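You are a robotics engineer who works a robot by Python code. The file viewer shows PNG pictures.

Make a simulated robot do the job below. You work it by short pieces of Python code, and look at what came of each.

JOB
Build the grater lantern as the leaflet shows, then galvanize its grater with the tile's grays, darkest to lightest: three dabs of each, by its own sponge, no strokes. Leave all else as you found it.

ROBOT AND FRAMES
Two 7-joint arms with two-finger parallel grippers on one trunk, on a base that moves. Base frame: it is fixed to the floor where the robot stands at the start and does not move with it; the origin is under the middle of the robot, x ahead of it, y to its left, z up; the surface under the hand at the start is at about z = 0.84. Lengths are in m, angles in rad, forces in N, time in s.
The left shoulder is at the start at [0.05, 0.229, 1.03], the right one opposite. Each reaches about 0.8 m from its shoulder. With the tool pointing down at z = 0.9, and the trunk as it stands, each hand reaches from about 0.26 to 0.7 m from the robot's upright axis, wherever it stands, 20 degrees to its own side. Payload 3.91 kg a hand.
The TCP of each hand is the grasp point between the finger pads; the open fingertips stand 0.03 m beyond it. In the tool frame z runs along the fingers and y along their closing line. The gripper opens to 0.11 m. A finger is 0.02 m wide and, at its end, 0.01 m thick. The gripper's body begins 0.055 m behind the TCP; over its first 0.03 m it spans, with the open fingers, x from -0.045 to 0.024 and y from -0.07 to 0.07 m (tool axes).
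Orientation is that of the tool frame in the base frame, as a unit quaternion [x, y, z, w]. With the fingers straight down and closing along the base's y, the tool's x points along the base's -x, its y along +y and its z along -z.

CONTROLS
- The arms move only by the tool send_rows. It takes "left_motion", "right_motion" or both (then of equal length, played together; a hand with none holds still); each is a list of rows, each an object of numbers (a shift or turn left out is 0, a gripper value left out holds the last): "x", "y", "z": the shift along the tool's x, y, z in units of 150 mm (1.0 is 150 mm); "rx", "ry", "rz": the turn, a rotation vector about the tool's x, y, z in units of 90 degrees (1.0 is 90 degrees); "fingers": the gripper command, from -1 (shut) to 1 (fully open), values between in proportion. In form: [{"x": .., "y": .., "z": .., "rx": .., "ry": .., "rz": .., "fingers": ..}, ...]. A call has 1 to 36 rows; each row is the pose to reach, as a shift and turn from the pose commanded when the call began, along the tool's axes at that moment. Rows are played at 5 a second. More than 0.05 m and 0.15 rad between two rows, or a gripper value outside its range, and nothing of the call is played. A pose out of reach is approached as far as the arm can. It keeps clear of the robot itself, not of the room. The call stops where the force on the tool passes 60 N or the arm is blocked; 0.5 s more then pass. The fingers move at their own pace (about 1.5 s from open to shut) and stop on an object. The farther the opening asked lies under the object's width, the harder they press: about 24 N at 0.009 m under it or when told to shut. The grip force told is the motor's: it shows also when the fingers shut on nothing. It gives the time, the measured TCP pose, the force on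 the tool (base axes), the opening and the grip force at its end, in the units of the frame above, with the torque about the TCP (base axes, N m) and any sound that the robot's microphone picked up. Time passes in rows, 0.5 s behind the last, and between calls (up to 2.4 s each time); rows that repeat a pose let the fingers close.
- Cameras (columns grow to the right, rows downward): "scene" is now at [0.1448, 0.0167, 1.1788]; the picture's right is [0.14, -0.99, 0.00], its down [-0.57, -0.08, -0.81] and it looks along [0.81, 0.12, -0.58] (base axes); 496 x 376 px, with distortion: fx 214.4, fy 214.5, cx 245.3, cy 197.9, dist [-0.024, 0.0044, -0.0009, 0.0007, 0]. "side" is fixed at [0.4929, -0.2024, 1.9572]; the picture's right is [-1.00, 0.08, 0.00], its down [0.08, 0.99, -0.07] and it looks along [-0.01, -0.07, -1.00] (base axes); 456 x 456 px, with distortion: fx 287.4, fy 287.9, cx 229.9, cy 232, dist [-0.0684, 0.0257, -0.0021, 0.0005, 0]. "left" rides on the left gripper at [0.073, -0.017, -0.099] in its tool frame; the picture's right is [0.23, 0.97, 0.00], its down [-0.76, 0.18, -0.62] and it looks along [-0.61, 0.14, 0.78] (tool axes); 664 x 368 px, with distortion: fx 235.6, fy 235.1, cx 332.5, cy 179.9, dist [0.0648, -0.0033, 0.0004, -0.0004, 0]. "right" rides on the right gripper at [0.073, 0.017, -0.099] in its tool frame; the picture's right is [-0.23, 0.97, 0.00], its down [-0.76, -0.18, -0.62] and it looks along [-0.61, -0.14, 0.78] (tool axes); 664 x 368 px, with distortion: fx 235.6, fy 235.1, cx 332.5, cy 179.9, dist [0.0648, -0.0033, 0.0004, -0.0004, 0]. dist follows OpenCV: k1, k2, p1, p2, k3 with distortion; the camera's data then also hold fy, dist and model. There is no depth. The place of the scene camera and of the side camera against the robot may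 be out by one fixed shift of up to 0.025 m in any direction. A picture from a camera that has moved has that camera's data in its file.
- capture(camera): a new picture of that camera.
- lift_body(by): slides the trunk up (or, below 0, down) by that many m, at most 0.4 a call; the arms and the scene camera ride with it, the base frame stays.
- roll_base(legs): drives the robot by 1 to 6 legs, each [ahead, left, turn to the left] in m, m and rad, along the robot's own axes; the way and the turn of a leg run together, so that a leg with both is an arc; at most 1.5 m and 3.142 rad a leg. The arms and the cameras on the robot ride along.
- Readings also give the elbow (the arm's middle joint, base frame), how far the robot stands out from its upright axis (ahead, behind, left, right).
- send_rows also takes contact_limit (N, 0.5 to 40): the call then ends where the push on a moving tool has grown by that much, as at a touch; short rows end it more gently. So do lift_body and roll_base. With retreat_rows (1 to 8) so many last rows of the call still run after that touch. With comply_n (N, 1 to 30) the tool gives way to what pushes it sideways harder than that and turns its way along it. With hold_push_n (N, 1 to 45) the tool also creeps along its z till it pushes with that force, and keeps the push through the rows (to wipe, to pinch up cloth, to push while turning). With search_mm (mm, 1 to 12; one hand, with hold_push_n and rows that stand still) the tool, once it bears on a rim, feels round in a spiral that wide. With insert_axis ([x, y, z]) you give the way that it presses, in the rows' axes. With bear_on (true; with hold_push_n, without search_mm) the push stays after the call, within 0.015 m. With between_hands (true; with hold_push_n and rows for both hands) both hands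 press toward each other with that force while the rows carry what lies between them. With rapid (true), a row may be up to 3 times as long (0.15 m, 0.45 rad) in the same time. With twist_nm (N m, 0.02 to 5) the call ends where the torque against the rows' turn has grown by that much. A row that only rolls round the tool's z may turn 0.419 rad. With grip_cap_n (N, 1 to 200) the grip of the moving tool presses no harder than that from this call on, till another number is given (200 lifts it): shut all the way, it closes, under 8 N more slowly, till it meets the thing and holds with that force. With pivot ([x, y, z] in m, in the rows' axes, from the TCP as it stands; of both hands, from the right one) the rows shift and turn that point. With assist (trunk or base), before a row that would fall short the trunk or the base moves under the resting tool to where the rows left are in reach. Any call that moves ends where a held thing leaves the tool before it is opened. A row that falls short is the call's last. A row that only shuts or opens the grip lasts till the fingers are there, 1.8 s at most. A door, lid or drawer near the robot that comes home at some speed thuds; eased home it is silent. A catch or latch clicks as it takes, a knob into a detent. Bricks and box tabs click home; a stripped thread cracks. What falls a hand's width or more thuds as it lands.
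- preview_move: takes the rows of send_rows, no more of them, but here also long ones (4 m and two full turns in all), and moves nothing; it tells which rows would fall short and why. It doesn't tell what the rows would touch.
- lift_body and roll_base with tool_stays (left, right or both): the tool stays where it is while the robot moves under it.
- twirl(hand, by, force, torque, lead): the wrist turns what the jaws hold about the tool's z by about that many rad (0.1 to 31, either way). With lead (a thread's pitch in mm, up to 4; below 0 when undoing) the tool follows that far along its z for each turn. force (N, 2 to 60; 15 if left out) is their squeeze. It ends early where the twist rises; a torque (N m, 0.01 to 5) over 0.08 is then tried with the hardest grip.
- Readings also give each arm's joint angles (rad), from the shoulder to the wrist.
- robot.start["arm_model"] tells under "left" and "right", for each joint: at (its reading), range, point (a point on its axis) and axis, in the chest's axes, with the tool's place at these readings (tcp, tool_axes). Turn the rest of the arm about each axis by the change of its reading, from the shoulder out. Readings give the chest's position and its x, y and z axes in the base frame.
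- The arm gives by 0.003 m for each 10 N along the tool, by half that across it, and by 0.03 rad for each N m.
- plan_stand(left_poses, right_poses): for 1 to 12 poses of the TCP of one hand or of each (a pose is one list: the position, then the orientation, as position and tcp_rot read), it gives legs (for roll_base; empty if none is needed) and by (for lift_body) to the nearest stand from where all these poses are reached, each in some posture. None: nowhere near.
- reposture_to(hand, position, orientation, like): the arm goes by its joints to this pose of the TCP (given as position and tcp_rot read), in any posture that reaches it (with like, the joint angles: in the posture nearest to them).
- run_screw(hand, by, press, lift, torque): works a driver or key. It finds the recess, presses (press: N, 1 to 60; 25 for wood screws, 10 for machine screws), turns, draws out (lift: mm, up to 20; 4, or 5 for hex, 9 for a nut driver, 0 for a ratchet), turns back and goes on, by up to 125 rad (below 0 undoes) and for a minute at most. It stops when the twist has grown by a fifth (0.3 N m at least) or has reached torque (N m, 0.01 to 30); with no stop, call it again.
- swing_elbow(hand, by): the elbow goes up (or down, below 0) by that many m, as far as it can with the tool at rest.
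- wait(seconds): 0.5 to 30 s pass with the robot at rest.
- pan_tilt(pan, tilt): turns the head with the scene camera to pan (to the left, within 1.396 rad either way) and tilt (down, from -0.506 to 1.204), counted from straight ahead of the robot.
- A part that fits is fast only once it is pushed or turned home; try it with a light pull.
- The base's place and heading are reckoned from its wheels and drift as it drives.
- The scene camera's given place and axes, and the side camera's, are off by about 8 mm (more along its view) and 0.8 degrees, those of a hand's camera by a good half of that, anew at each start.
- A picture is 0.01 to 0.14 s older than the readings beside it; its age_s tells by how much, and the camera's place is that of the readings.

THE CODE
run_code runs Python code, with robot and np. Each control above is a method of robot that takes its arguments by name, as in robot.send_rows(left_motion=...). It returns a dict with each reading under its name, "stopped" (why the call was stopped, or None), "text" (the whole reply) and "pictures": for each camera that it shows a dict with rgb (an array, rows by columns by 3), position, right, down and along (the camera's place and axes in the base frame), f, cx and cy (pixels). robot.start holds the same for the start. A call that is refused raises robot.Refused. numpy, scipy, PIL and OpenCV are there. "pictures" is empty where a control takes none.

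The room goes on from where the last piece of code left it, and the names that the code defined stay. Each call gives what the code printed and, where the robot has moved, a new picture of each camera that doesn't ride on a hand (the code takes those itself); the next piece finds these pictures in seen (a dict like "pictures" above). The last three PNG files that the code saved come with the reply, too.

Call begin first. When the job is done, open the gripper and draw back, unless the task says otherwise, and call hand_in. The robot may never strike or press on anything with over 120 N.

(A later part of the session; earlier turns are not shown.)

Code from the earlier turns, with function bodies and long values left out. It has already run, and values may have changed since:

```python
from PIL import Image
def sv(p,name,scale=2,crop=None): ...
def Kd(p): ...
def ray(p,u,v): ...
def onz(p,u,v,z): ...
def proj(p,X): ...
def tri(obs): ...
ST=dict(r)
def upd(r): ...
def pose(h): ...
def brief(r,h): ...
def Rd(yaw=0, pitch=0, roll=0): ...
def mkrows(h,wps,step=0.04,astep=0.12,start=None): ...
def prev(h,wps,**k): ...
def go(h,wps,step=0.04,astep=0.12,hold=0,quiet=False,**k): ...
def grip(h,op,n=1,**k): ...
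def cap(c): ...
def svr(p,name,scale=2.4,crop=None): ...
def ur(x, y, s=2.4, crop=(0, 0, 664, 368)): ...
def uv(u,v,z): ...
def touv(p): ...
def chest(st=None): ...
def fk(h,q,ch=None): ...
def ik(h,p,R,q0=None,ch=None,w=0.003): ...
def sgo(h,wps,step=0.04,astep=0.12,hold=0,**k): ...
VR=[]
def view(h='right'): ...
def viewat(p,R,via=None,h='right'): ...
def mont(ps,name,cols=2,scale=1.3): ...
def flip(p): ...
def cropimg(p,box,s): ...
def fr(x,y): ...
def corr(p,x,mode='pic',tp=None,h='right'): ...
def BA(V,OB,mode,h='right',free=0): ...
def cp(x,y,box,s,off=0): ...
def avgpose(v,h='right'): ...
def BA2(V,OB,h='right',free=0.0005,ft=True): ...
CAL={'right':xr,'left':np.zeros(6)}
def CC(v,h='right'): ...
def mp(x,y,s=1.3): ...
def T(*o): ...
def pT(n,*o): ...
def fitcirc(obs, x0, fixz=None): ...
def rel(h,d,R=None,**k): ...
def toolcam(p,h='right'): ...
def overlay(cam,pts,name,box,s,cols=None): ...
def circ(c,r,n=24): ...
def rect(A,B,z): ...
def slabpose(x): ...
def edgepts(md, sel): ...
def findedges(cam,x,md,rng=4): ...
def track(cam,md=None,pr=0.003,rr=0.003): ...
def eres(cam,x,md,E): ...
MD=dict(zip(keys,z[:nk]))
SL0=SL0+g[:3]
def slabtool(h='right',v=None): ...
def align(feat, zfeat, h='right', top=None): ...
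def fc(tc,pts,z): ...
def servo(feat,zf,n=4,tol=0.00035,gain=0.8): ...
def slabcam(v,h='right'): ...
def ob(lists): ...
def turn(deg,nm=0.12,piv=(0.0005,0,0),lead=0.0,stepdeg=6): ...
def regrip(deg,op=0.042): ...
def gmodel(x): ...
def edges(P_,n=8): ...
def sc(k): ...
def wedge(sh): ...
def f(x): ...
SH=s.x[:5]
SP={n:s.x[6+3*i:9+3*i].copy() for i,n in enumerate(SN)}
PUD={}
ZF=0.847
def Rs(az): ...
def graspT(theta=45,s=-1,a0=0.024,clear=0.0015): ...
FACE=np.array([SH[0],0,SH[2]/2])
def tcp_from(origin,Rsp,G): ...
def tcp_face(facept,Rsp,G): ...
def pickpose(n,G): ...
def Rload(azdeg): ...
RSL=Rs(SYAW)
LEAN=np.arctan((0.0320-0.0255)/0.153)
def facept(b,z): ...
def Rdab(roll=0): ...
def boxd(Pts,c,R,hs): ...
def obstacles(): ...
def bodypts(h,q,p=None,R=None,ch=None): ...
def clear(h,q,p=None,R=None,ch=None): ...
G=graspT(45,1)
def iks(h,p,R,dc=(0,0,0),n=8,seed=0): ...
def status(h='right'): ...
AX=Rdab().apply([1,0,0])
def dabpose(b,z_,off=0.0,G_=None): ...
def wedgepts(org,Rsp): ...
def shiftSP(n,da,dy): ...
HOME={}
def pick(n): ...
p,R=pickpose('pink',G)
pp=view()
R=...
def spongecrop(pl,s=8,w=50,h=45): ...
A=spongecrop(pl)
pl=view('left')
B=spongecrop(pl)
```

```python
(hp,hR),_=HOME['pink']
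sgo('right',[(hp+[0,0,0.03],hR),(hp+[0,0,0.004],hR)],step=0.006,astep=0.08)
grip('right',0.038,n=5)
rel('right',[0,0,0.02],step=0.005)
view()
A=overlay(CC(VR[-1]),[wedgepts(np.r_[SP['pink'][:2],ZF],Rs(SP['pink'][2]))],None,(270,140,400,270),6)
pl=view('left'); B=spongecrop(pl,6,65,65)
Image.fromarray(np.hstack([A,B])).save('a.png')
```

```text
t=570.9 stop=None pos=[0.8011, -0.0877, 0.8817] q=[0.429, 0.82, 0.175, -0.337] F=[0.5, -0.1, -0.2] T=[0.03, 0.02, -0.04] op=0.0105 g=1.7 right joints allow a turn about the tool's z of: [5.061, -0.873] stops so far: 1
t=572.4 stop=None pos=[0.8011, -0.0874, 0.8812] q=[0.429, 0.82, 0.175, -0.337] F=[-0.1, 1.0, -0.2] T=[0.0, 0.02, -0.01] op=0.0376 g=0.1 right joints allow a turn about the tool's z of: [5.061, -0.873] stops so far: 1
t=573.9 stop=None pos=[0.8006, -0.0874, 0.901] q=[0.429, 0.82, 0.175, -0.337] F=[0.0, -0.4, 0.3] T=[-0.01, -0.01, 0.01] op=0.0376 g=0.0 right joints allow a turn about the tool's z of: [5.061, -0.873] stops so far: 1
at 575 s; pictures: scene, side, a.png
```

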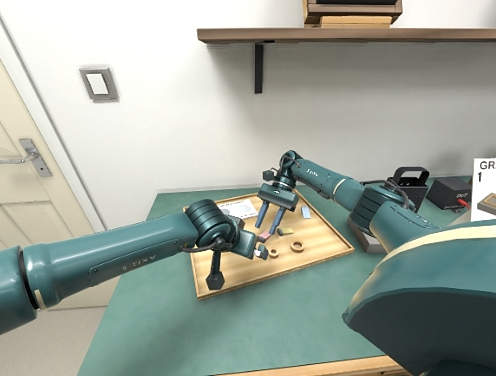

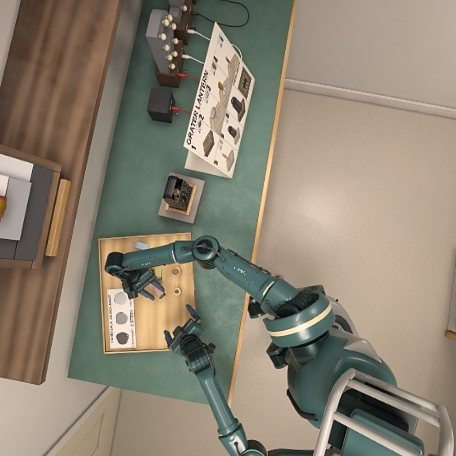

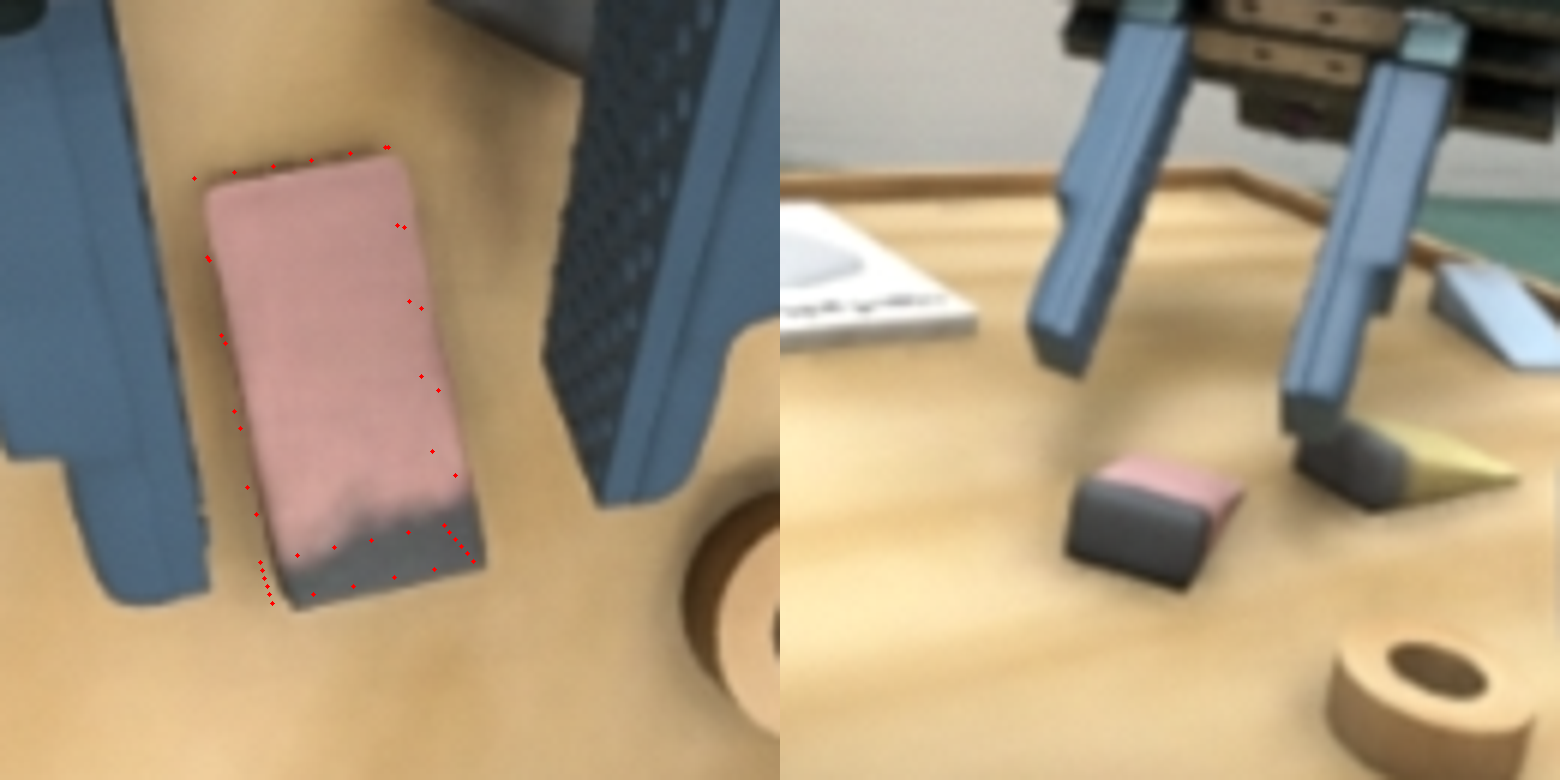

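```python
shiftSP('pink',0.0008,-0.0015)
G=graspT(38,1,a0=0.025,clear=0.0)
def pick(n,op=0.016):
    p,R=pickpose(n,G)
    sgo('right',[(p+[0,0,0.02],R),(p+[0,0,0.005],R)],step=0.004,astep=0.05,contact_limit=3)
    r=rel('right',[0,0,-0.011],step=0.0007,contact_limit=2.5)
    print('touch at',pose('right')[0]-p)
    A=cropimg(view(),(280,140,390,270),5)
    rows=[dict(fingers=o/0.055-1) for o in np.r_[np.linspace(0.030,op,5),op,op]]
    r=upd(robot.send_rows(right_motion=rows,grip_cap_n=10)); brief(r,'right')
    pp=view(); HOME[n]=(pose('right'),pp); B=cropimg(pp,(280,140,390,270),5)
    rel('right',[0,0,0.035],step=0.004)
    pp=view(); brief(ST,'right')
    Image.fromarray(np.hstack([A,B,cropimg(pp,(280,140,390,270),5)])).save('a.png')
pick('pink')
pl=view('left'); A=spongecrop(pl)
sgo('right',[(uv(0.80,0.13,0.912),Rd(-110,-38))],step=0.01,astep=0.08); status()
pl=view('left'); B=spongecrop(pl)
Image.fromarray(np.hstack([A,B])).save('b.png')
```

```text
t=576.8 stop=None pos=[0.7979, -0.083, 0.8834] q=[0.438, 0.838, 0.151, -0.289] F=[0.9, -0.2, 0.1] T=[0.03, -0.02, 0.02] op=0.0376 g=0.1 right joints allow a turn about the tool's z of: [4.887, -1.047] stops so far: 1
t=579.3 stop=stopped in row 10 (right hand): the force on the tool changed by as much as was asked; the commanded pose now lies on the row's line, as far along as the tool got pos=[0.7987, -0.0823, 0.8784] q=[0.439, 0.837, 0.151, -0.289] F=[0.7, 0.0, 1.2] T=[0.0, -0.01, -0.03] op=0.0376 g=0.2 right joints allow a turn about the tool's z of: [4.887, -1.047] stops so far: 1 stopped in row 10 (right hand): the force on the tool changed by as much as was asked; the commanded pose now lies on the row's line, as far along as the tool got
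touch at [0.0009 0.0014 0.0016]
t=581.8 stop=None pos=[0.7987, -0.0824, 0.8787] q=[0.439, 0.837, 0.151, -0.289] F=[-0.1, -0.8, -0.5] T=[0.0, -0.01, -0.02] op=0.0159 g=1.0 right joints allow a turn about the tool's z of: [4.887, -1.047] stops so far: 1
t=584.5 stop=None pos=[0.7983, -0.0848, 0.9126] q=[0.439, 0.837, 0.151, -0.289] F=[0.0, 0.3, 0.1] T=[0.02, -0.01, 0.03] op=0.0158 g=0.8 right joints allow a turn about the tool's z of: [4.887, -1.047] stops so far: 1
t=585.0 stop=None pos=[0.7983, -0.0847, 0.9128] q=[0.439, 0.837, 0.151, -0.289] F=[-0.3, 0.2, 0.3] T=[0.05, 0.01, 0.0] op=0.0158 g=1.2 stops so far: 1
t=588.5 stop=None pos=[0.8072, -0.0663, 0.9128] q=[0.774, 0.543, 0.266, -0.187] F=[0.3, 0.3, 0.9] T=[-0.01, -0.03, -0.01] op=0.0158 g=1.3 right joints allow a turn about the tool's z of: [4.014, -2.094] stops so far: 1
  q [0.443, 1.358, -0.623, 1.576, -1.232, 0.953, -0.953] elbow [ 0.5552 -0.1683  1.1152] clear [(0.071, 'body', 'table'), (0.087, 'fore', 'lantern'), (0.115, 'wrist', 'table')]
at 589 s; pictures: scene, side, a.png, b.png
```

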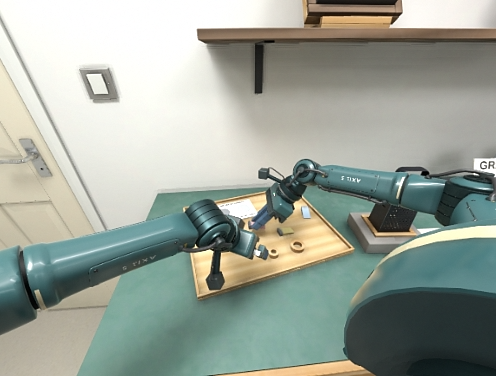

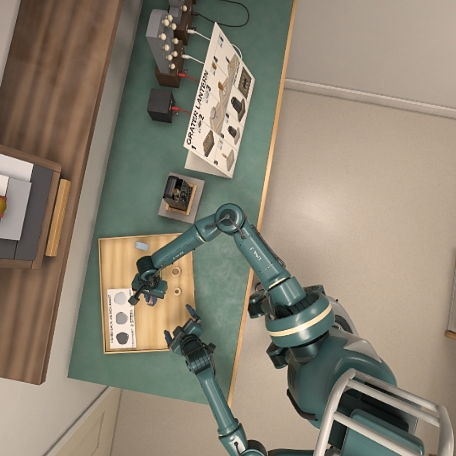

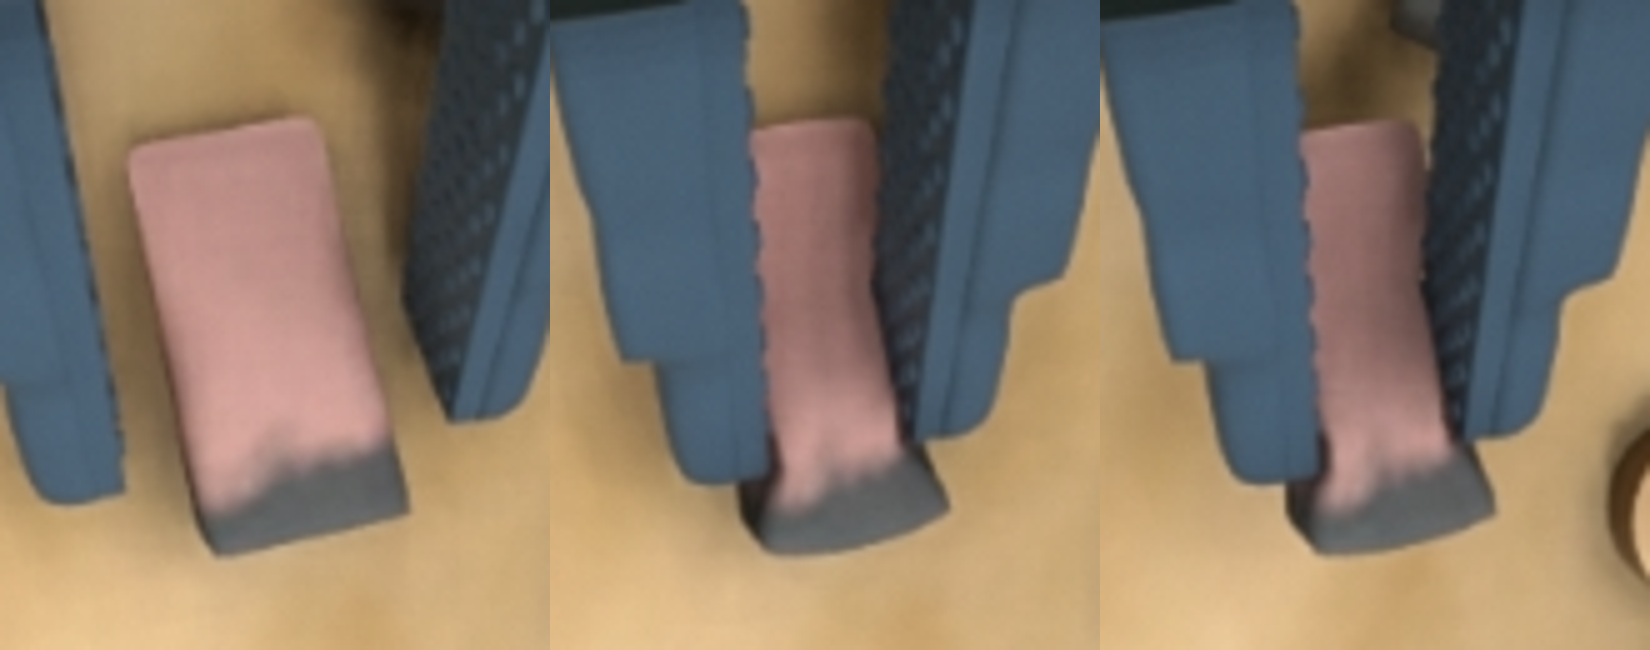

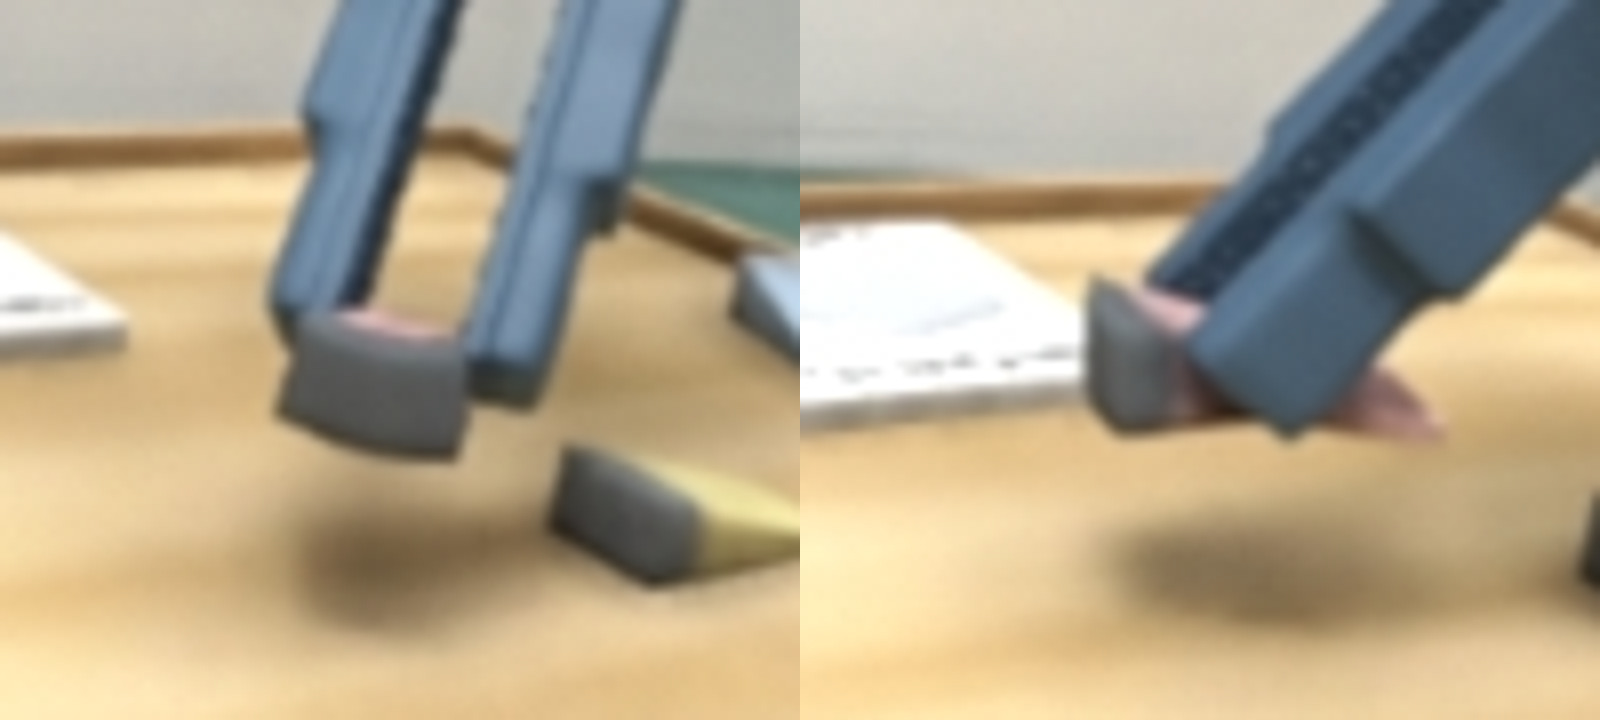

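```python
def spongecam(p):
    # right camera in the nominal sponge frame of grasp G
    return corr(p,CAL['right'],'tcp',G)
def facefit(pts,box,s,off=0):
    c=spongecam(VR[-1][0]); X=np.array([onz(c,*cp(*q,box,s,off),SH[2]) for q in pts]); print(X); return X
facefit([(1320,553),(1400,550),(1495,512)],(280,140),5,1100)
sgo('left',[(uv(0.58,0.32,1.02),Rd(-30,30)),(uv(0.40,0.58,1.10),Rd(10,20))],step=0.03)
sgo('right',[(uv(0.78,0.16,0.96),Rd(-90,-25)),(uv(0.72,0.28,1.0),Rd(-30,10))],step=0.025,astep=0.1); status()
r=upd(robot.roll_base(legs=[[0,0,-0.32]])); brief(r,'right'); print(ST['robot x, y, heading']); status()
pp=view(); Image.fromarray(cropimg(pp,(280,140,390,270),5)).save('a.png')
```

```text
[[ 0.0485 -0.0103  0.0158]
 [ 0.0501 -0.0013  0.0158]
 [ 0.0482  0.0103  0.0158]]
t=592.8 stop=None pos=[0.5291, 0.4659, 1.101] q=[-0.087, 0.98, 0.016, 0.175] F=[0.3, 0.0, 0.1] T=[-0.01, 0.02, 0.03] op=0.1099 g=0.0 left joints allow a turn about the tool's z of: [0.873, -5.061] stops so far: 1
t=596.6 stop=None pos=[0.7668, 0.0967, 0.9986] q=[0.259, 0.962, -0.024, 0.087] F=[0.8, 0.6, 1.0] T=[0.0, 0.05, -0.01] op=0.0158 g=0.4 right joints allow a turn about the tool's z of: [4.363, -1.571] stops so far: 1
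  q [1.299, 0.826, -1.18, 1.778, -1.895, 1.824, -1.403] elbow [ 0.649  -0.0001  1.1232] clear [(0.16, 'upper', 'lantern'), (0.173, 'fore', 'lantern'), (0.19, 'fore', 'shelf')]
t=598.1 stop=None pos=[0.7198, -0.0676, 0.9992] q=[0.408, 0.909, -0.035, 0.08] F=[0.2, 0.3, 0.2] T=[-0.06, 0.01, -0.02] op=0.0158 g=1.5 stops so far: 1
[0.2234, 0.1717, 0.037]
  q [1.297, 0.827, -1.178, 1.778, -1.895, 1.822, -1.403] elbow [ 0.5542 -0.1378  1.1218] clear [(0.13, 'upper', 'lantern'), (0.143, 'fore', 'lantern'), (0.19, 'fore', 'shelf')]
at 599 s; pictures: scene, side, a.png
```

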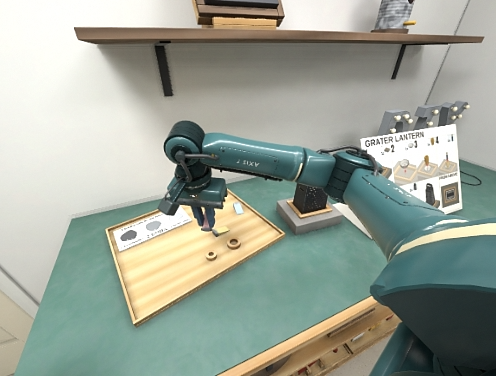

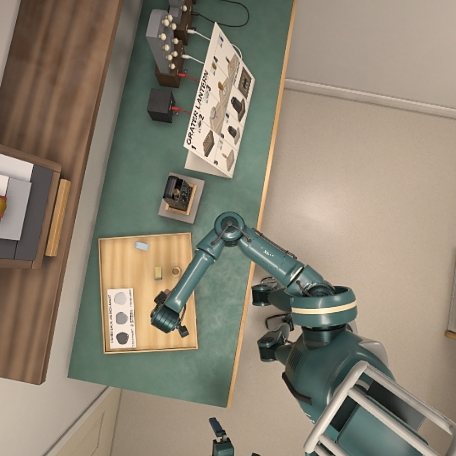

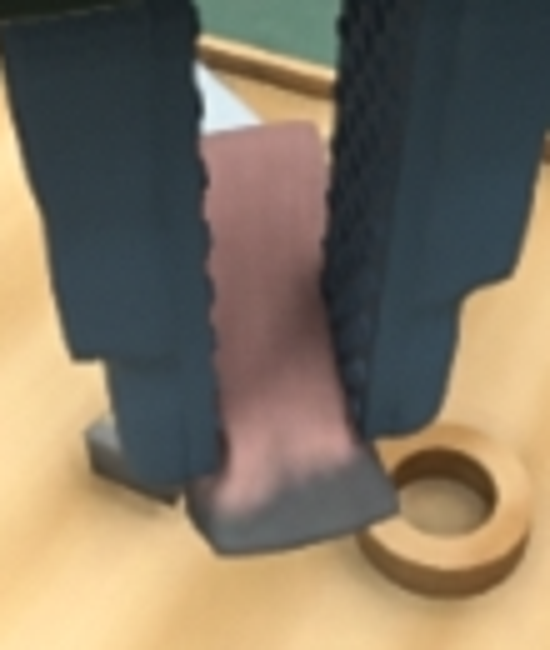

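```python
MID=(uv(0.66,-0.02,1.03),Rd(-100,0))
def todab(b,z_,off=0.03):
    p,R=dabpose(b,z_,off)
    sgo('right',[MID],step=0.03,quiet=True)
    sgo('right',[(uv(0.64,-0.12,1.02),Rd(-170,-22)),(p-AX*0.01+[0,0,0.01],R),(p,R)],step=0.025); status()
todab(0,0.965)
view(); nB=len(VR)-1; o,R_,t,Rt=slabtool()
overlay(slabcam(VR[-1]),[[facept(b,z_) for b in(-0.024,0,0.024) for z_ in(0.935,0.965,0.995)],[facept(0.037,1.036),facept(-0.037,1.036),facept(0.042,0.89),facept(-0.042,0.89)],edges(RSL.apply(rect(MD['Ao'],MD['Bo'],MD['hf']))+SL0)],'a.png',(150,100,520,368),4);
```

```text
t=604.5 stop=None pos=[0.5913, -0.3921, 0.99] q=[0.939, -0.159, 0.3, 0.049] F=[-0.5, 0.4, 0.0] T=[0.04, 0.0, 0.03] op=0.0158 g=1.0 right joints allow a turn about the tool's z of: [2.443, -3.665] stops so far: 1
  q [1.159, 1.979, -1.419, 2.005, -1.855, 0.745, 0.586] elbow [ 0.2792 -0.3029  1.2264] clear [(0.049, 'cam', 'lantern'), (0.06, 'body', 'leaflet'), (0.07, 'body', 'lantern')]
track [0.0005 0.0009 0.0001 0.0002 0.     0.0001] 127 0.19
at 605 s; pictures: scene, side, a.png
```

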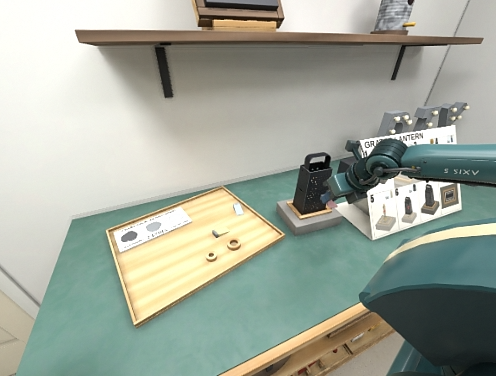

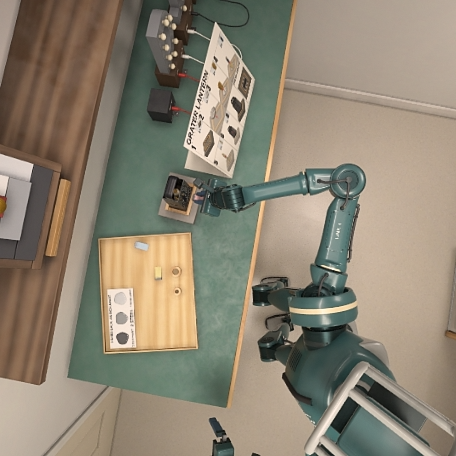

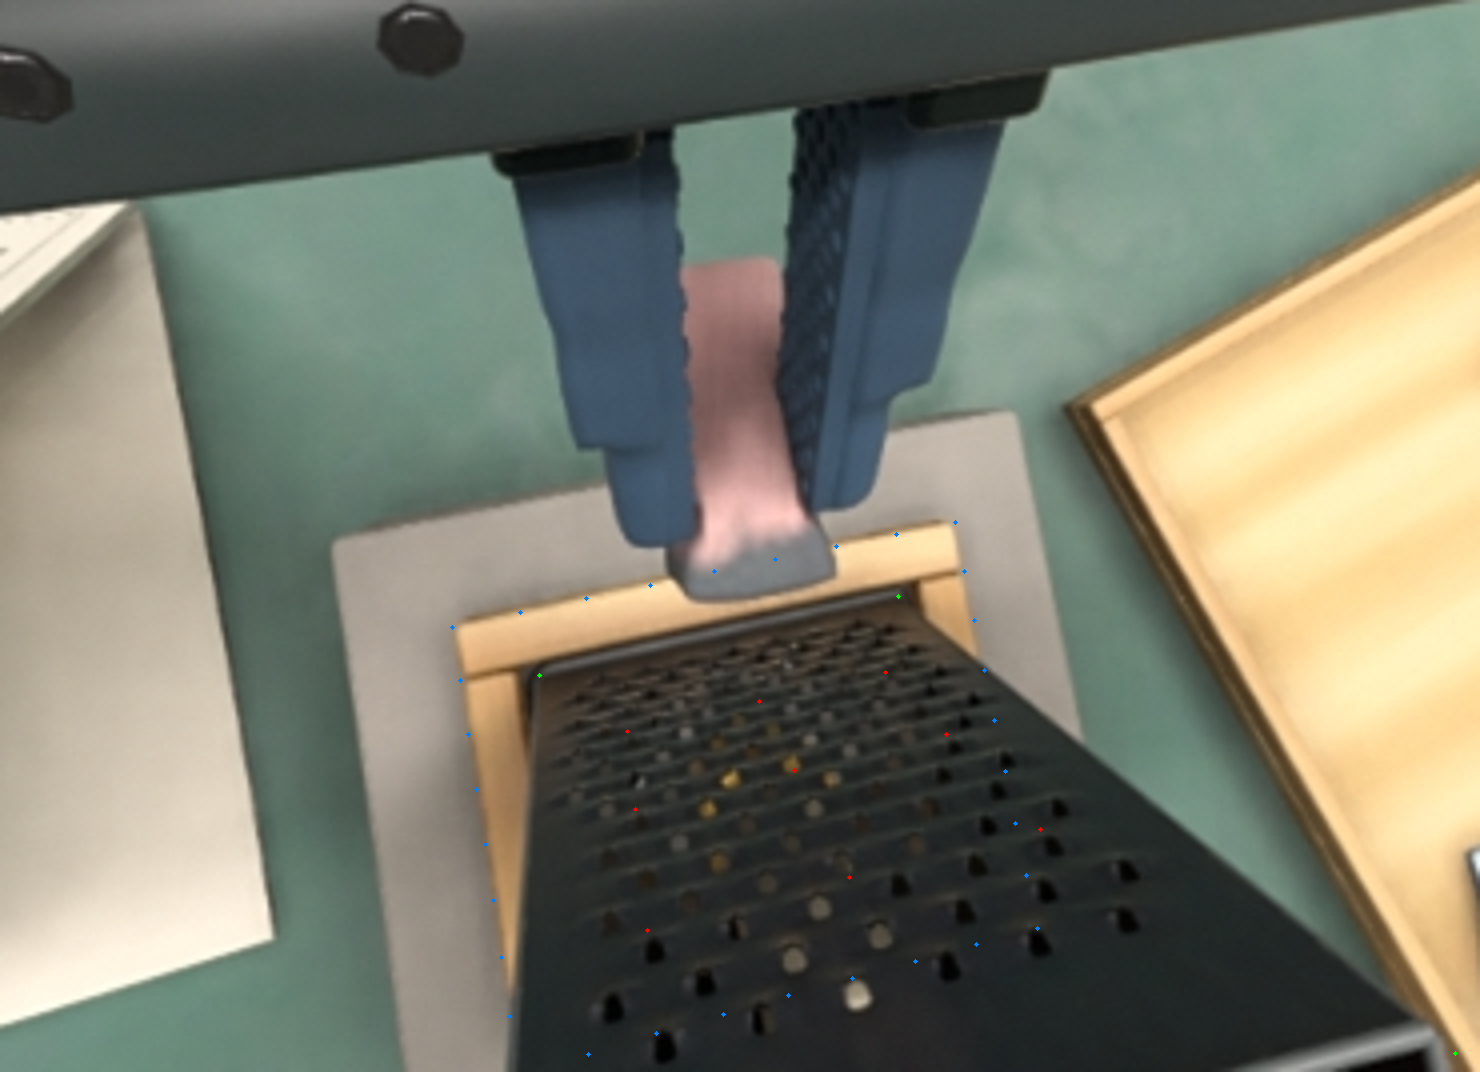

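```python
def fromdab():
    p,R=pose('right')
    sgo('right',[(p-AX*0.02+[0,0,0.015],R),(uv(0.64,-0.12,1.02),Rd(-170,-22)),MID],step=0.025,quiet=True)
def loadpose(n,z_,yaw=10): return tcp_face(np.r_[PUD[n][:2],z_],Rload(180+yaw),G)
def toload(n,z_=0.872):
    p,R=loadpose(n,z_)
    sgo('right',[(uv(0.76,0.16,1.01),Rd(-20,20)),(p+[0,0,0.06],R),(p,R)],step=0.025); status()
fromdab(); toload('pink')
pp=view(); c=CC(VR[-1]); t,Rt=pose('right')
overlay(c,[circ(np.r_[PUD['pink'][:2],0.853],0.022),[np.r_[PUD['pink'][:2],0.853]]],'a.png',(240,150,440,330),6);
```

```text
t=614.1 stop=None pos=[0.9222, 0.0861, 0.9081] q=[-0.08, 0.895, 0.041, 0.438] F=[0.0, -0.2, 0.4] T=[0.01, 0.02, -0.04] op=0.0158 g=1.6 right joints allow a turn about the tool's z of: [5.585, -1.745] stops so far: 1
  q [1.203, 0.382, -1.443, 1.176, -2.628, 0.782, -2.121] elbow [ 0.5804 -0.0066  1.0703] clear [(0.027, 'cam', 'table'), (0.066, 'body', 'table'), (0.088, 'wrist', 'table')]
at 615 s; pictures: scene, side, a.png
```

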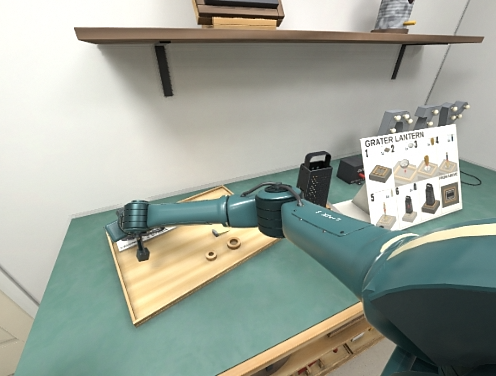

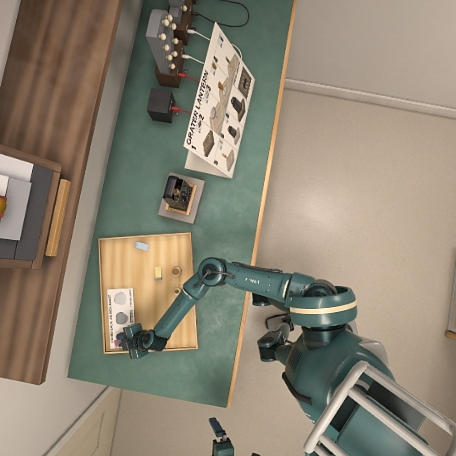

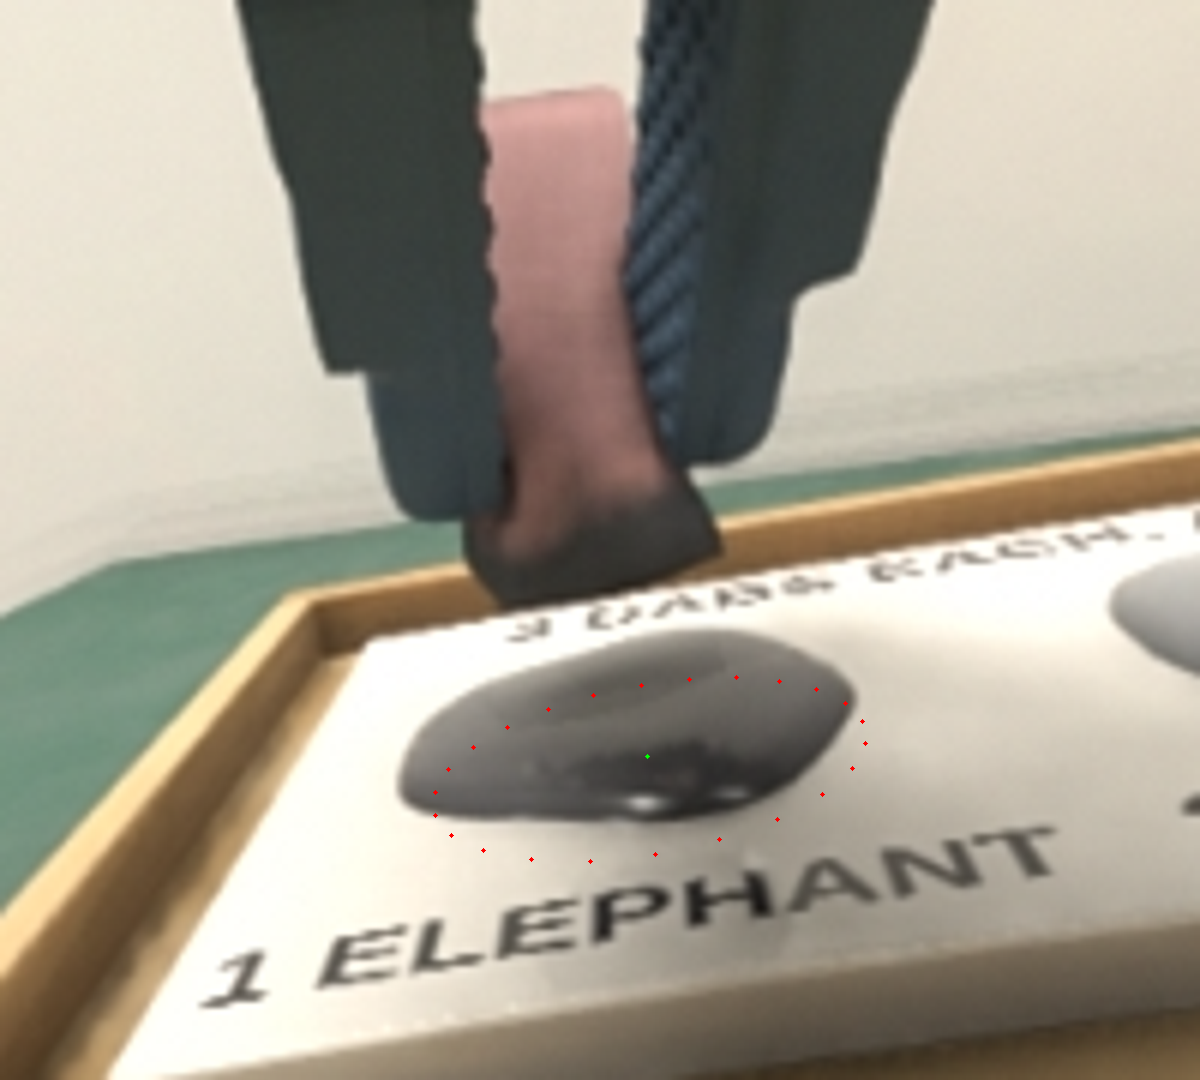

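```python
PUD['pink'][:2]+=pose('right')[1].apply([0,0.001,0])[:2]
ims=[]
def shot(box=(305,205,385,290),s=5):
    r=upd(robot.wait(seconds=0.6)); p=cap('right'); VR.append((p,pose('right'))); t,R=pose('right')
    f=t+R.apply(G[1].inv().apply(FACE-G[0])); print('face',touv(f),'F',r['right_wrist_force'],'g',r['right_grasp_force'],[l for l in r['text'].split('\n') if 'heard' in l]); return cropimg(p,box,s)
p,R=loadpose('pink',0.862); go('right',[(p,R)],step=0.003,contact_limit=3,quiet=True); ims.append(shot())
for k in range(3):
    rel('right',[0,0,-0.002],step=0.001,contact_limit=3,quiet=True); ims.append(shot())
Image.fromarray(np.hstack(ims)).save('a.png')
```

```text
face [0.8959 0.3164 0.8615] F [1.0, -0.4, -0.4] g 1.0 []
face [0.896  0.3151 0.8591] F [-0.4, 0.3, 0.4] g 1.6 []
face [0.8958 0.3155 0.857 ] F [-0.3, 0.1, 0.6] g 1.7 []
face [0.8966 0.3151 0.8548] F [0.6, 1.2, 2.0] g 1.2 []
at 621 s; pictures: scene, side, a.png
```

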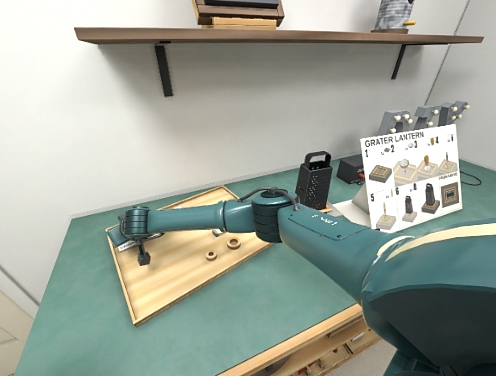

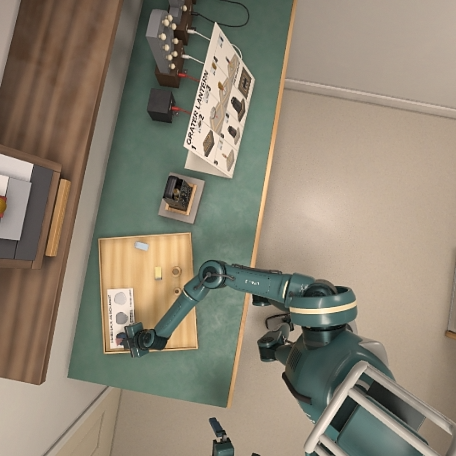

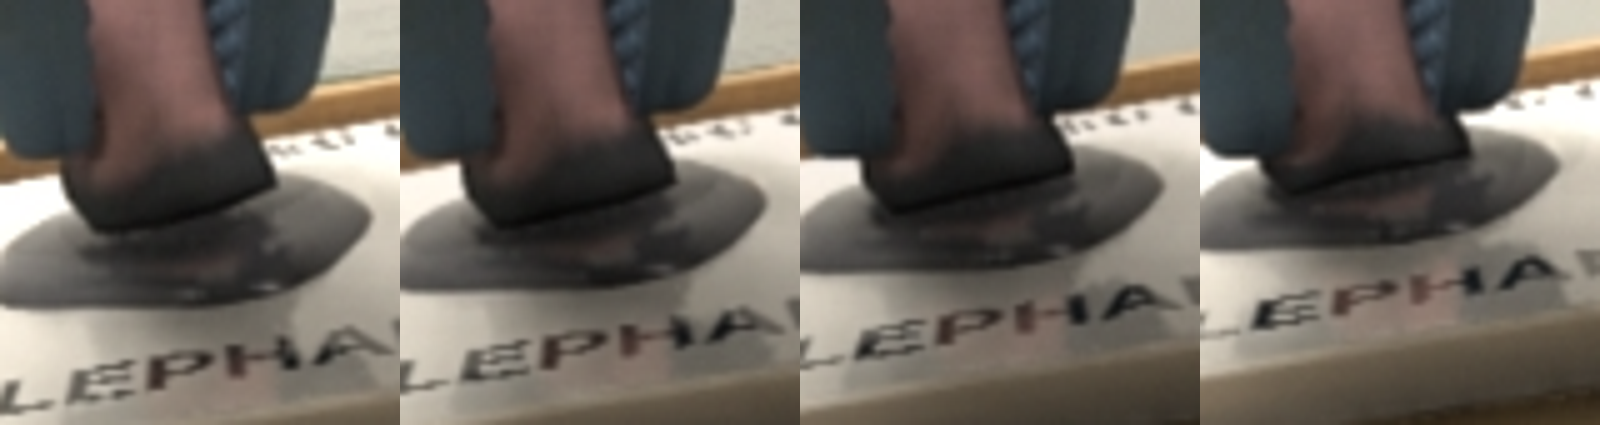

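```python
rel('right',[0,0,0.012],step=0.002); A=shot((280,140,400,300),6)
rel('right',[0,0,0.04],step=0.01); B=shot((280,140,400,300),6)
Image.fromarray(np.hstack([A,B])).save('a.png')
```

```text
t=622.6 stop=None pos=[0.9247, 0.0859, 0.9016] q=[-0.077, 0.896, 0.036, 0.435] F=[0.1, 0.0, 0.1] T=[0.0, -0.02, 0.02] op=0.0158 g=1.4 right joints allow a turn about the tool's z of: [5.585, -1.745] stops so far: 1
face [0.8965 0.3156 0.8673] F [0.9, 0.0, 0.6] g 1.4 []
t=624.6 stop=None pos=[0.9257, 0.0848, 0.9417] q=[-0.077, 0.896, 0.036, 0.435] F=[0.1, 0.7, 0.4] T=[-0.01, 0.01, 0.0] op=0.0158 g=1.4 right joints allow a turn about the tool's z of: [5.585, -1.571] stops so far: 1
face [0.8977 0.3149 0.9074] F [0.3, 0.4, 0.1] g 1.1 []
at 625 s; pictures: scene, side, a.png
```

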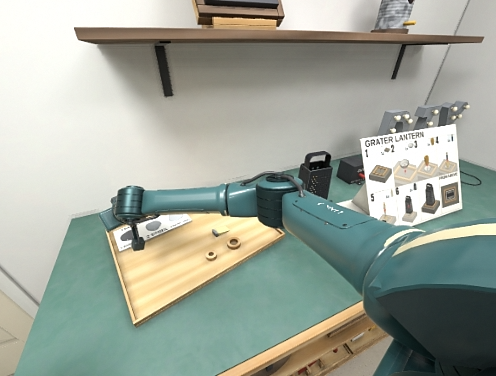

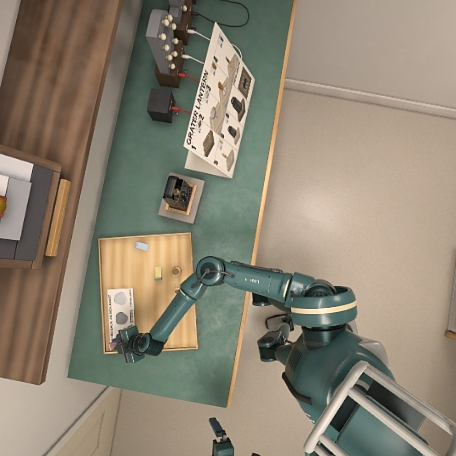

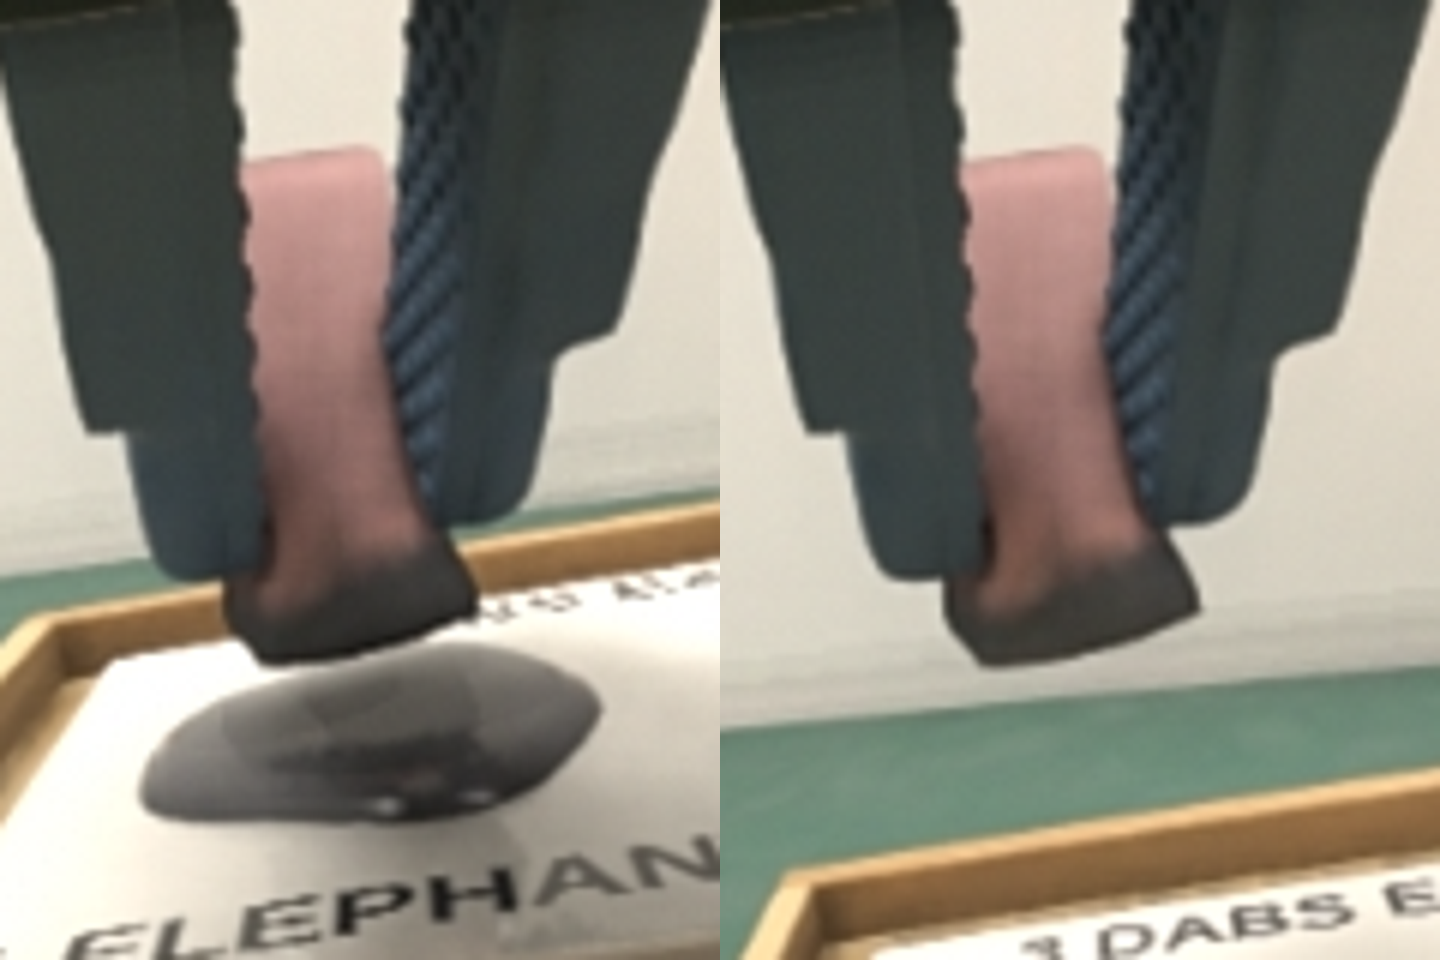

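```python
print('AX',AX,'MID',MID,'SL0',SL0)
print(pose('right'))
```

```text
AX [ 0.9415 -0.3342 -0.0424] MID (array([ 0.6356, -0.1791,  1.03  ]), Rotation.from_matrix(array([[ 0.1736,  0.9848,  0.    ],
                            [ 0.9848, -0.1736,  0.    ],
                            [ 0.    ,  0.    , -1.    ]]))) SL0 [ 0.6769 -0.4224  0.8827]
(array([0.9258, 0.0848, 0.9416]), Rotation.from_matrix(array([[-0.6094, -0.1694,  0.7745],
                            [-0.1067,  0.9855,  0.1316],
                            [-0.7856, -0.0025, -0.6187]])))
at 625 s; pictures: none, as the robot has not moved
```

```python
sgo('right',[(uv(0.76,0.16,1.01),Rd(-20,20))],step=0.025); status()
todab(0.024,0.965)
p=view(); o,R,t,Rt=slabtool()
print(o-SL0,(R*RSL.inv()).as_rotvec())
svr(p,'a.png',2)
c=slabcam(VR[-1])
f=t+Rt.apply(G[1].inv().apply(FACE-G[0])); print('face in slab',R.inv().apply(f-o), 'target',RSL.inv().apply(facept(0.024,0.965)-SL0))
Image.fromarray(cropimg(p,(250,100,450,330),4)).save('b.png')
```

```text
t=627.4 stop=None pos=[0.775, -0.0272, 1.0097] q=[0.172, 0.969, -0.028, 0.173] F=[-0.2, 0.2, -0.3] T=[-0.02, 0.03, -0.03] op=0.0158 g=1.7 right joints allow a turn about the tool's z of: [5.061, -1.222] stops so far: 1
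  q [1.393, 0.719, -1.29, 1.689, -2.026, 1.648, -1.857] elbow [ 0.5741 -0.1065  1.1362] clear [(0.134, 'upper', 'lantern'), (0.147, 'fore', 'lantern'), (0.183, 'fore', 'shelf')]
t=634.2 stop=None pos=[0.5985, -0.3694, 0.9902] q=[0.939, -0.162, 0.299, 0.051] F=[0.0, 0.2, -0.2] T=[0.0, 0.02, -0.02] op=0.0158 g=0.4 right joints allow a turn about the tool's z of: [2.269, -5.061] stops so far: 1
  q [1.054, 1.967, -1.306, 2.066, -1.904, 0.775, 0.71] elbow [ 0.2852 -0.2966  1.2297] clear [(0.05, 'cam', 'lantern'), (0.071, 'body', 'lantern'), (0.082, 'body', 'leaflet')]
track [ 0.0014  0.0013 -0.     -0.0002  0.0002  0.0002] 124 0.15
[ 0.0014  0.0013 -0.    ] [-0.0002  0.0002  0.0002]
face in slab [-0.0589  0.0224  0.0843] target [-0.0285  0.024   0.0823]
at 635 s; pictures: scene, side, a.png, b.png
```

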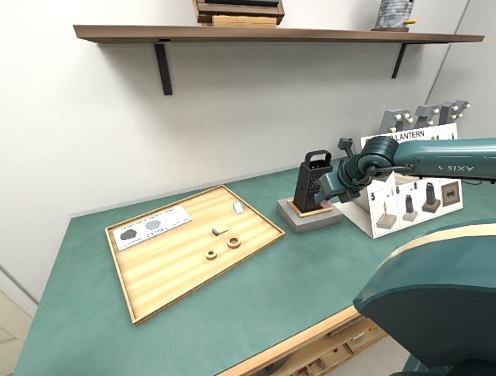

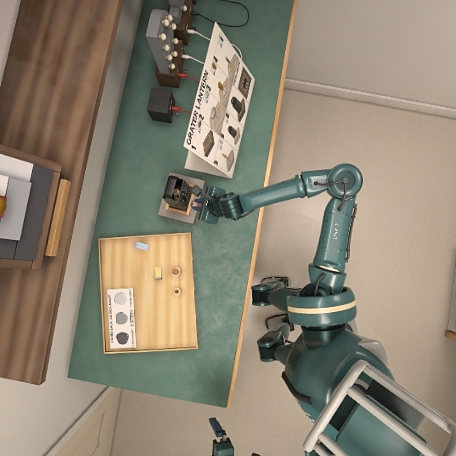

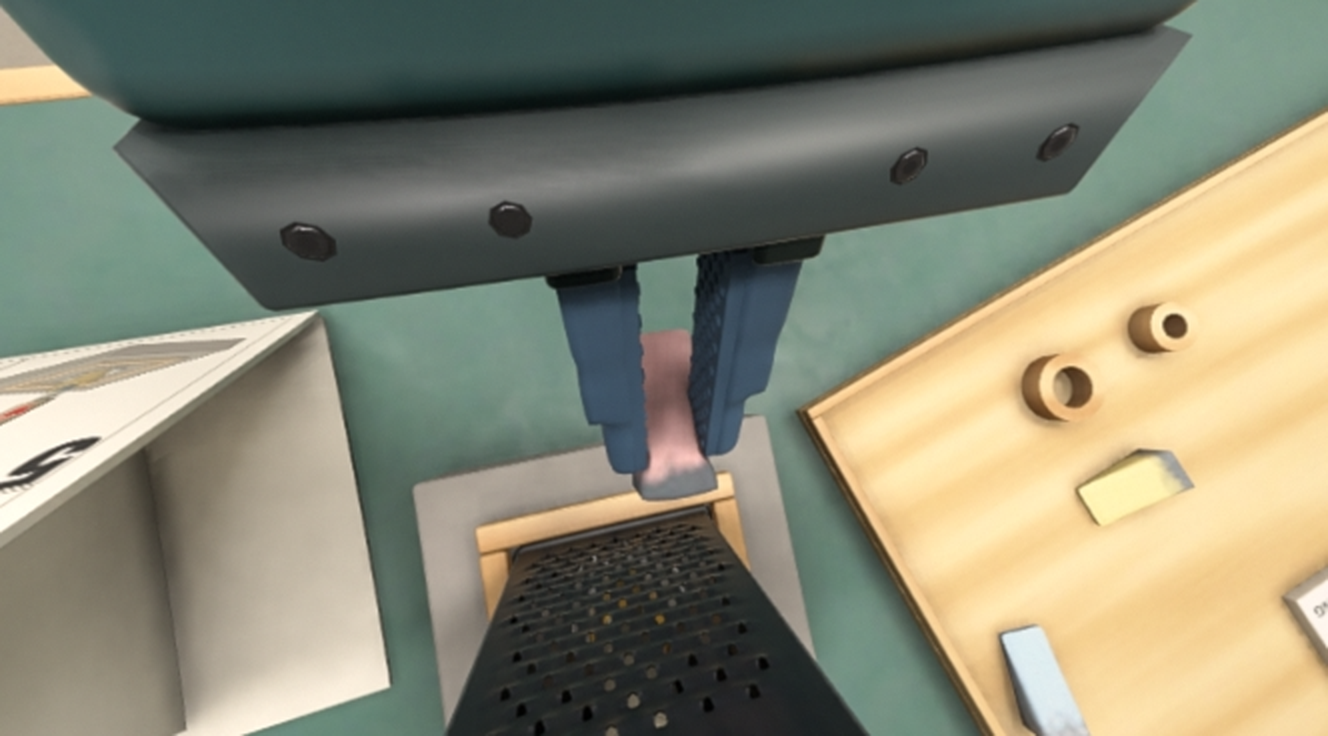

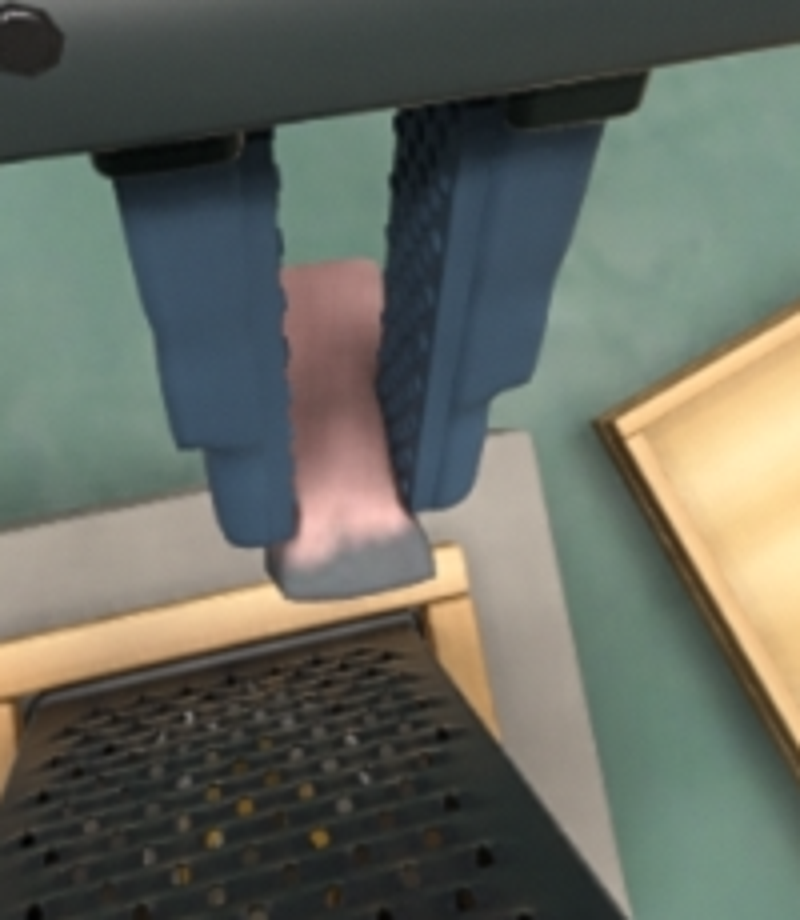

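```python
DO=o-SL0; DO[2]=0
def aim(b,z_,off,step=0.006,**k):
    p,R=dabpose(b,z_,off); return sgo('right',[(p+DO,R)],step=step,**k)
def fslab():
    o,R,t,Rt=slabtool()
    f=t+Rt.apply(G[1].inv().apply(FACE-G[0])); q=R.inv().apply(f-o); zz=q[2]+SL0[2]
    gap=-(0.0320-(zz-0.883)*np.tan(LEAN))-q[0]
    print('b %.4f z %.4f gap %.4f'%(q[1],zz,gap)); return q[1],zz,gap
VB0=VR[-1]
aim(0.024,0.965,0.007,contact_limit=3)
A=shot((280,190,400,320),6); fslab()
Image.fromarray(A).save('a.png'); svr(VR[-1][0],'b.png',2)
```

```text
t=636.2 stop=None pos=[0.6196, -0.375, 0.9898] q=[0.938, -0.162, 0.301, 0.053] F=[-0.3, -0.6, -0.8] T=[0.0, 0.04, -0.01] op=0.0158 g=1.5 right joints allow a turn about the tool's z of: [2.269, -3.84] stops so far: 1
face [ 0.7247 -0.2172  0.9663] F [0.5, -0.1, -0.2] g 1.1 []
track [-0.0002  0.0016  0.0007 -0.0002  0.0001  0.0002] 100 0.16
b 0.0245 z 0.9654 gap 0.0070
at 637 s; pictures: scene, side, a.png, b.png
```

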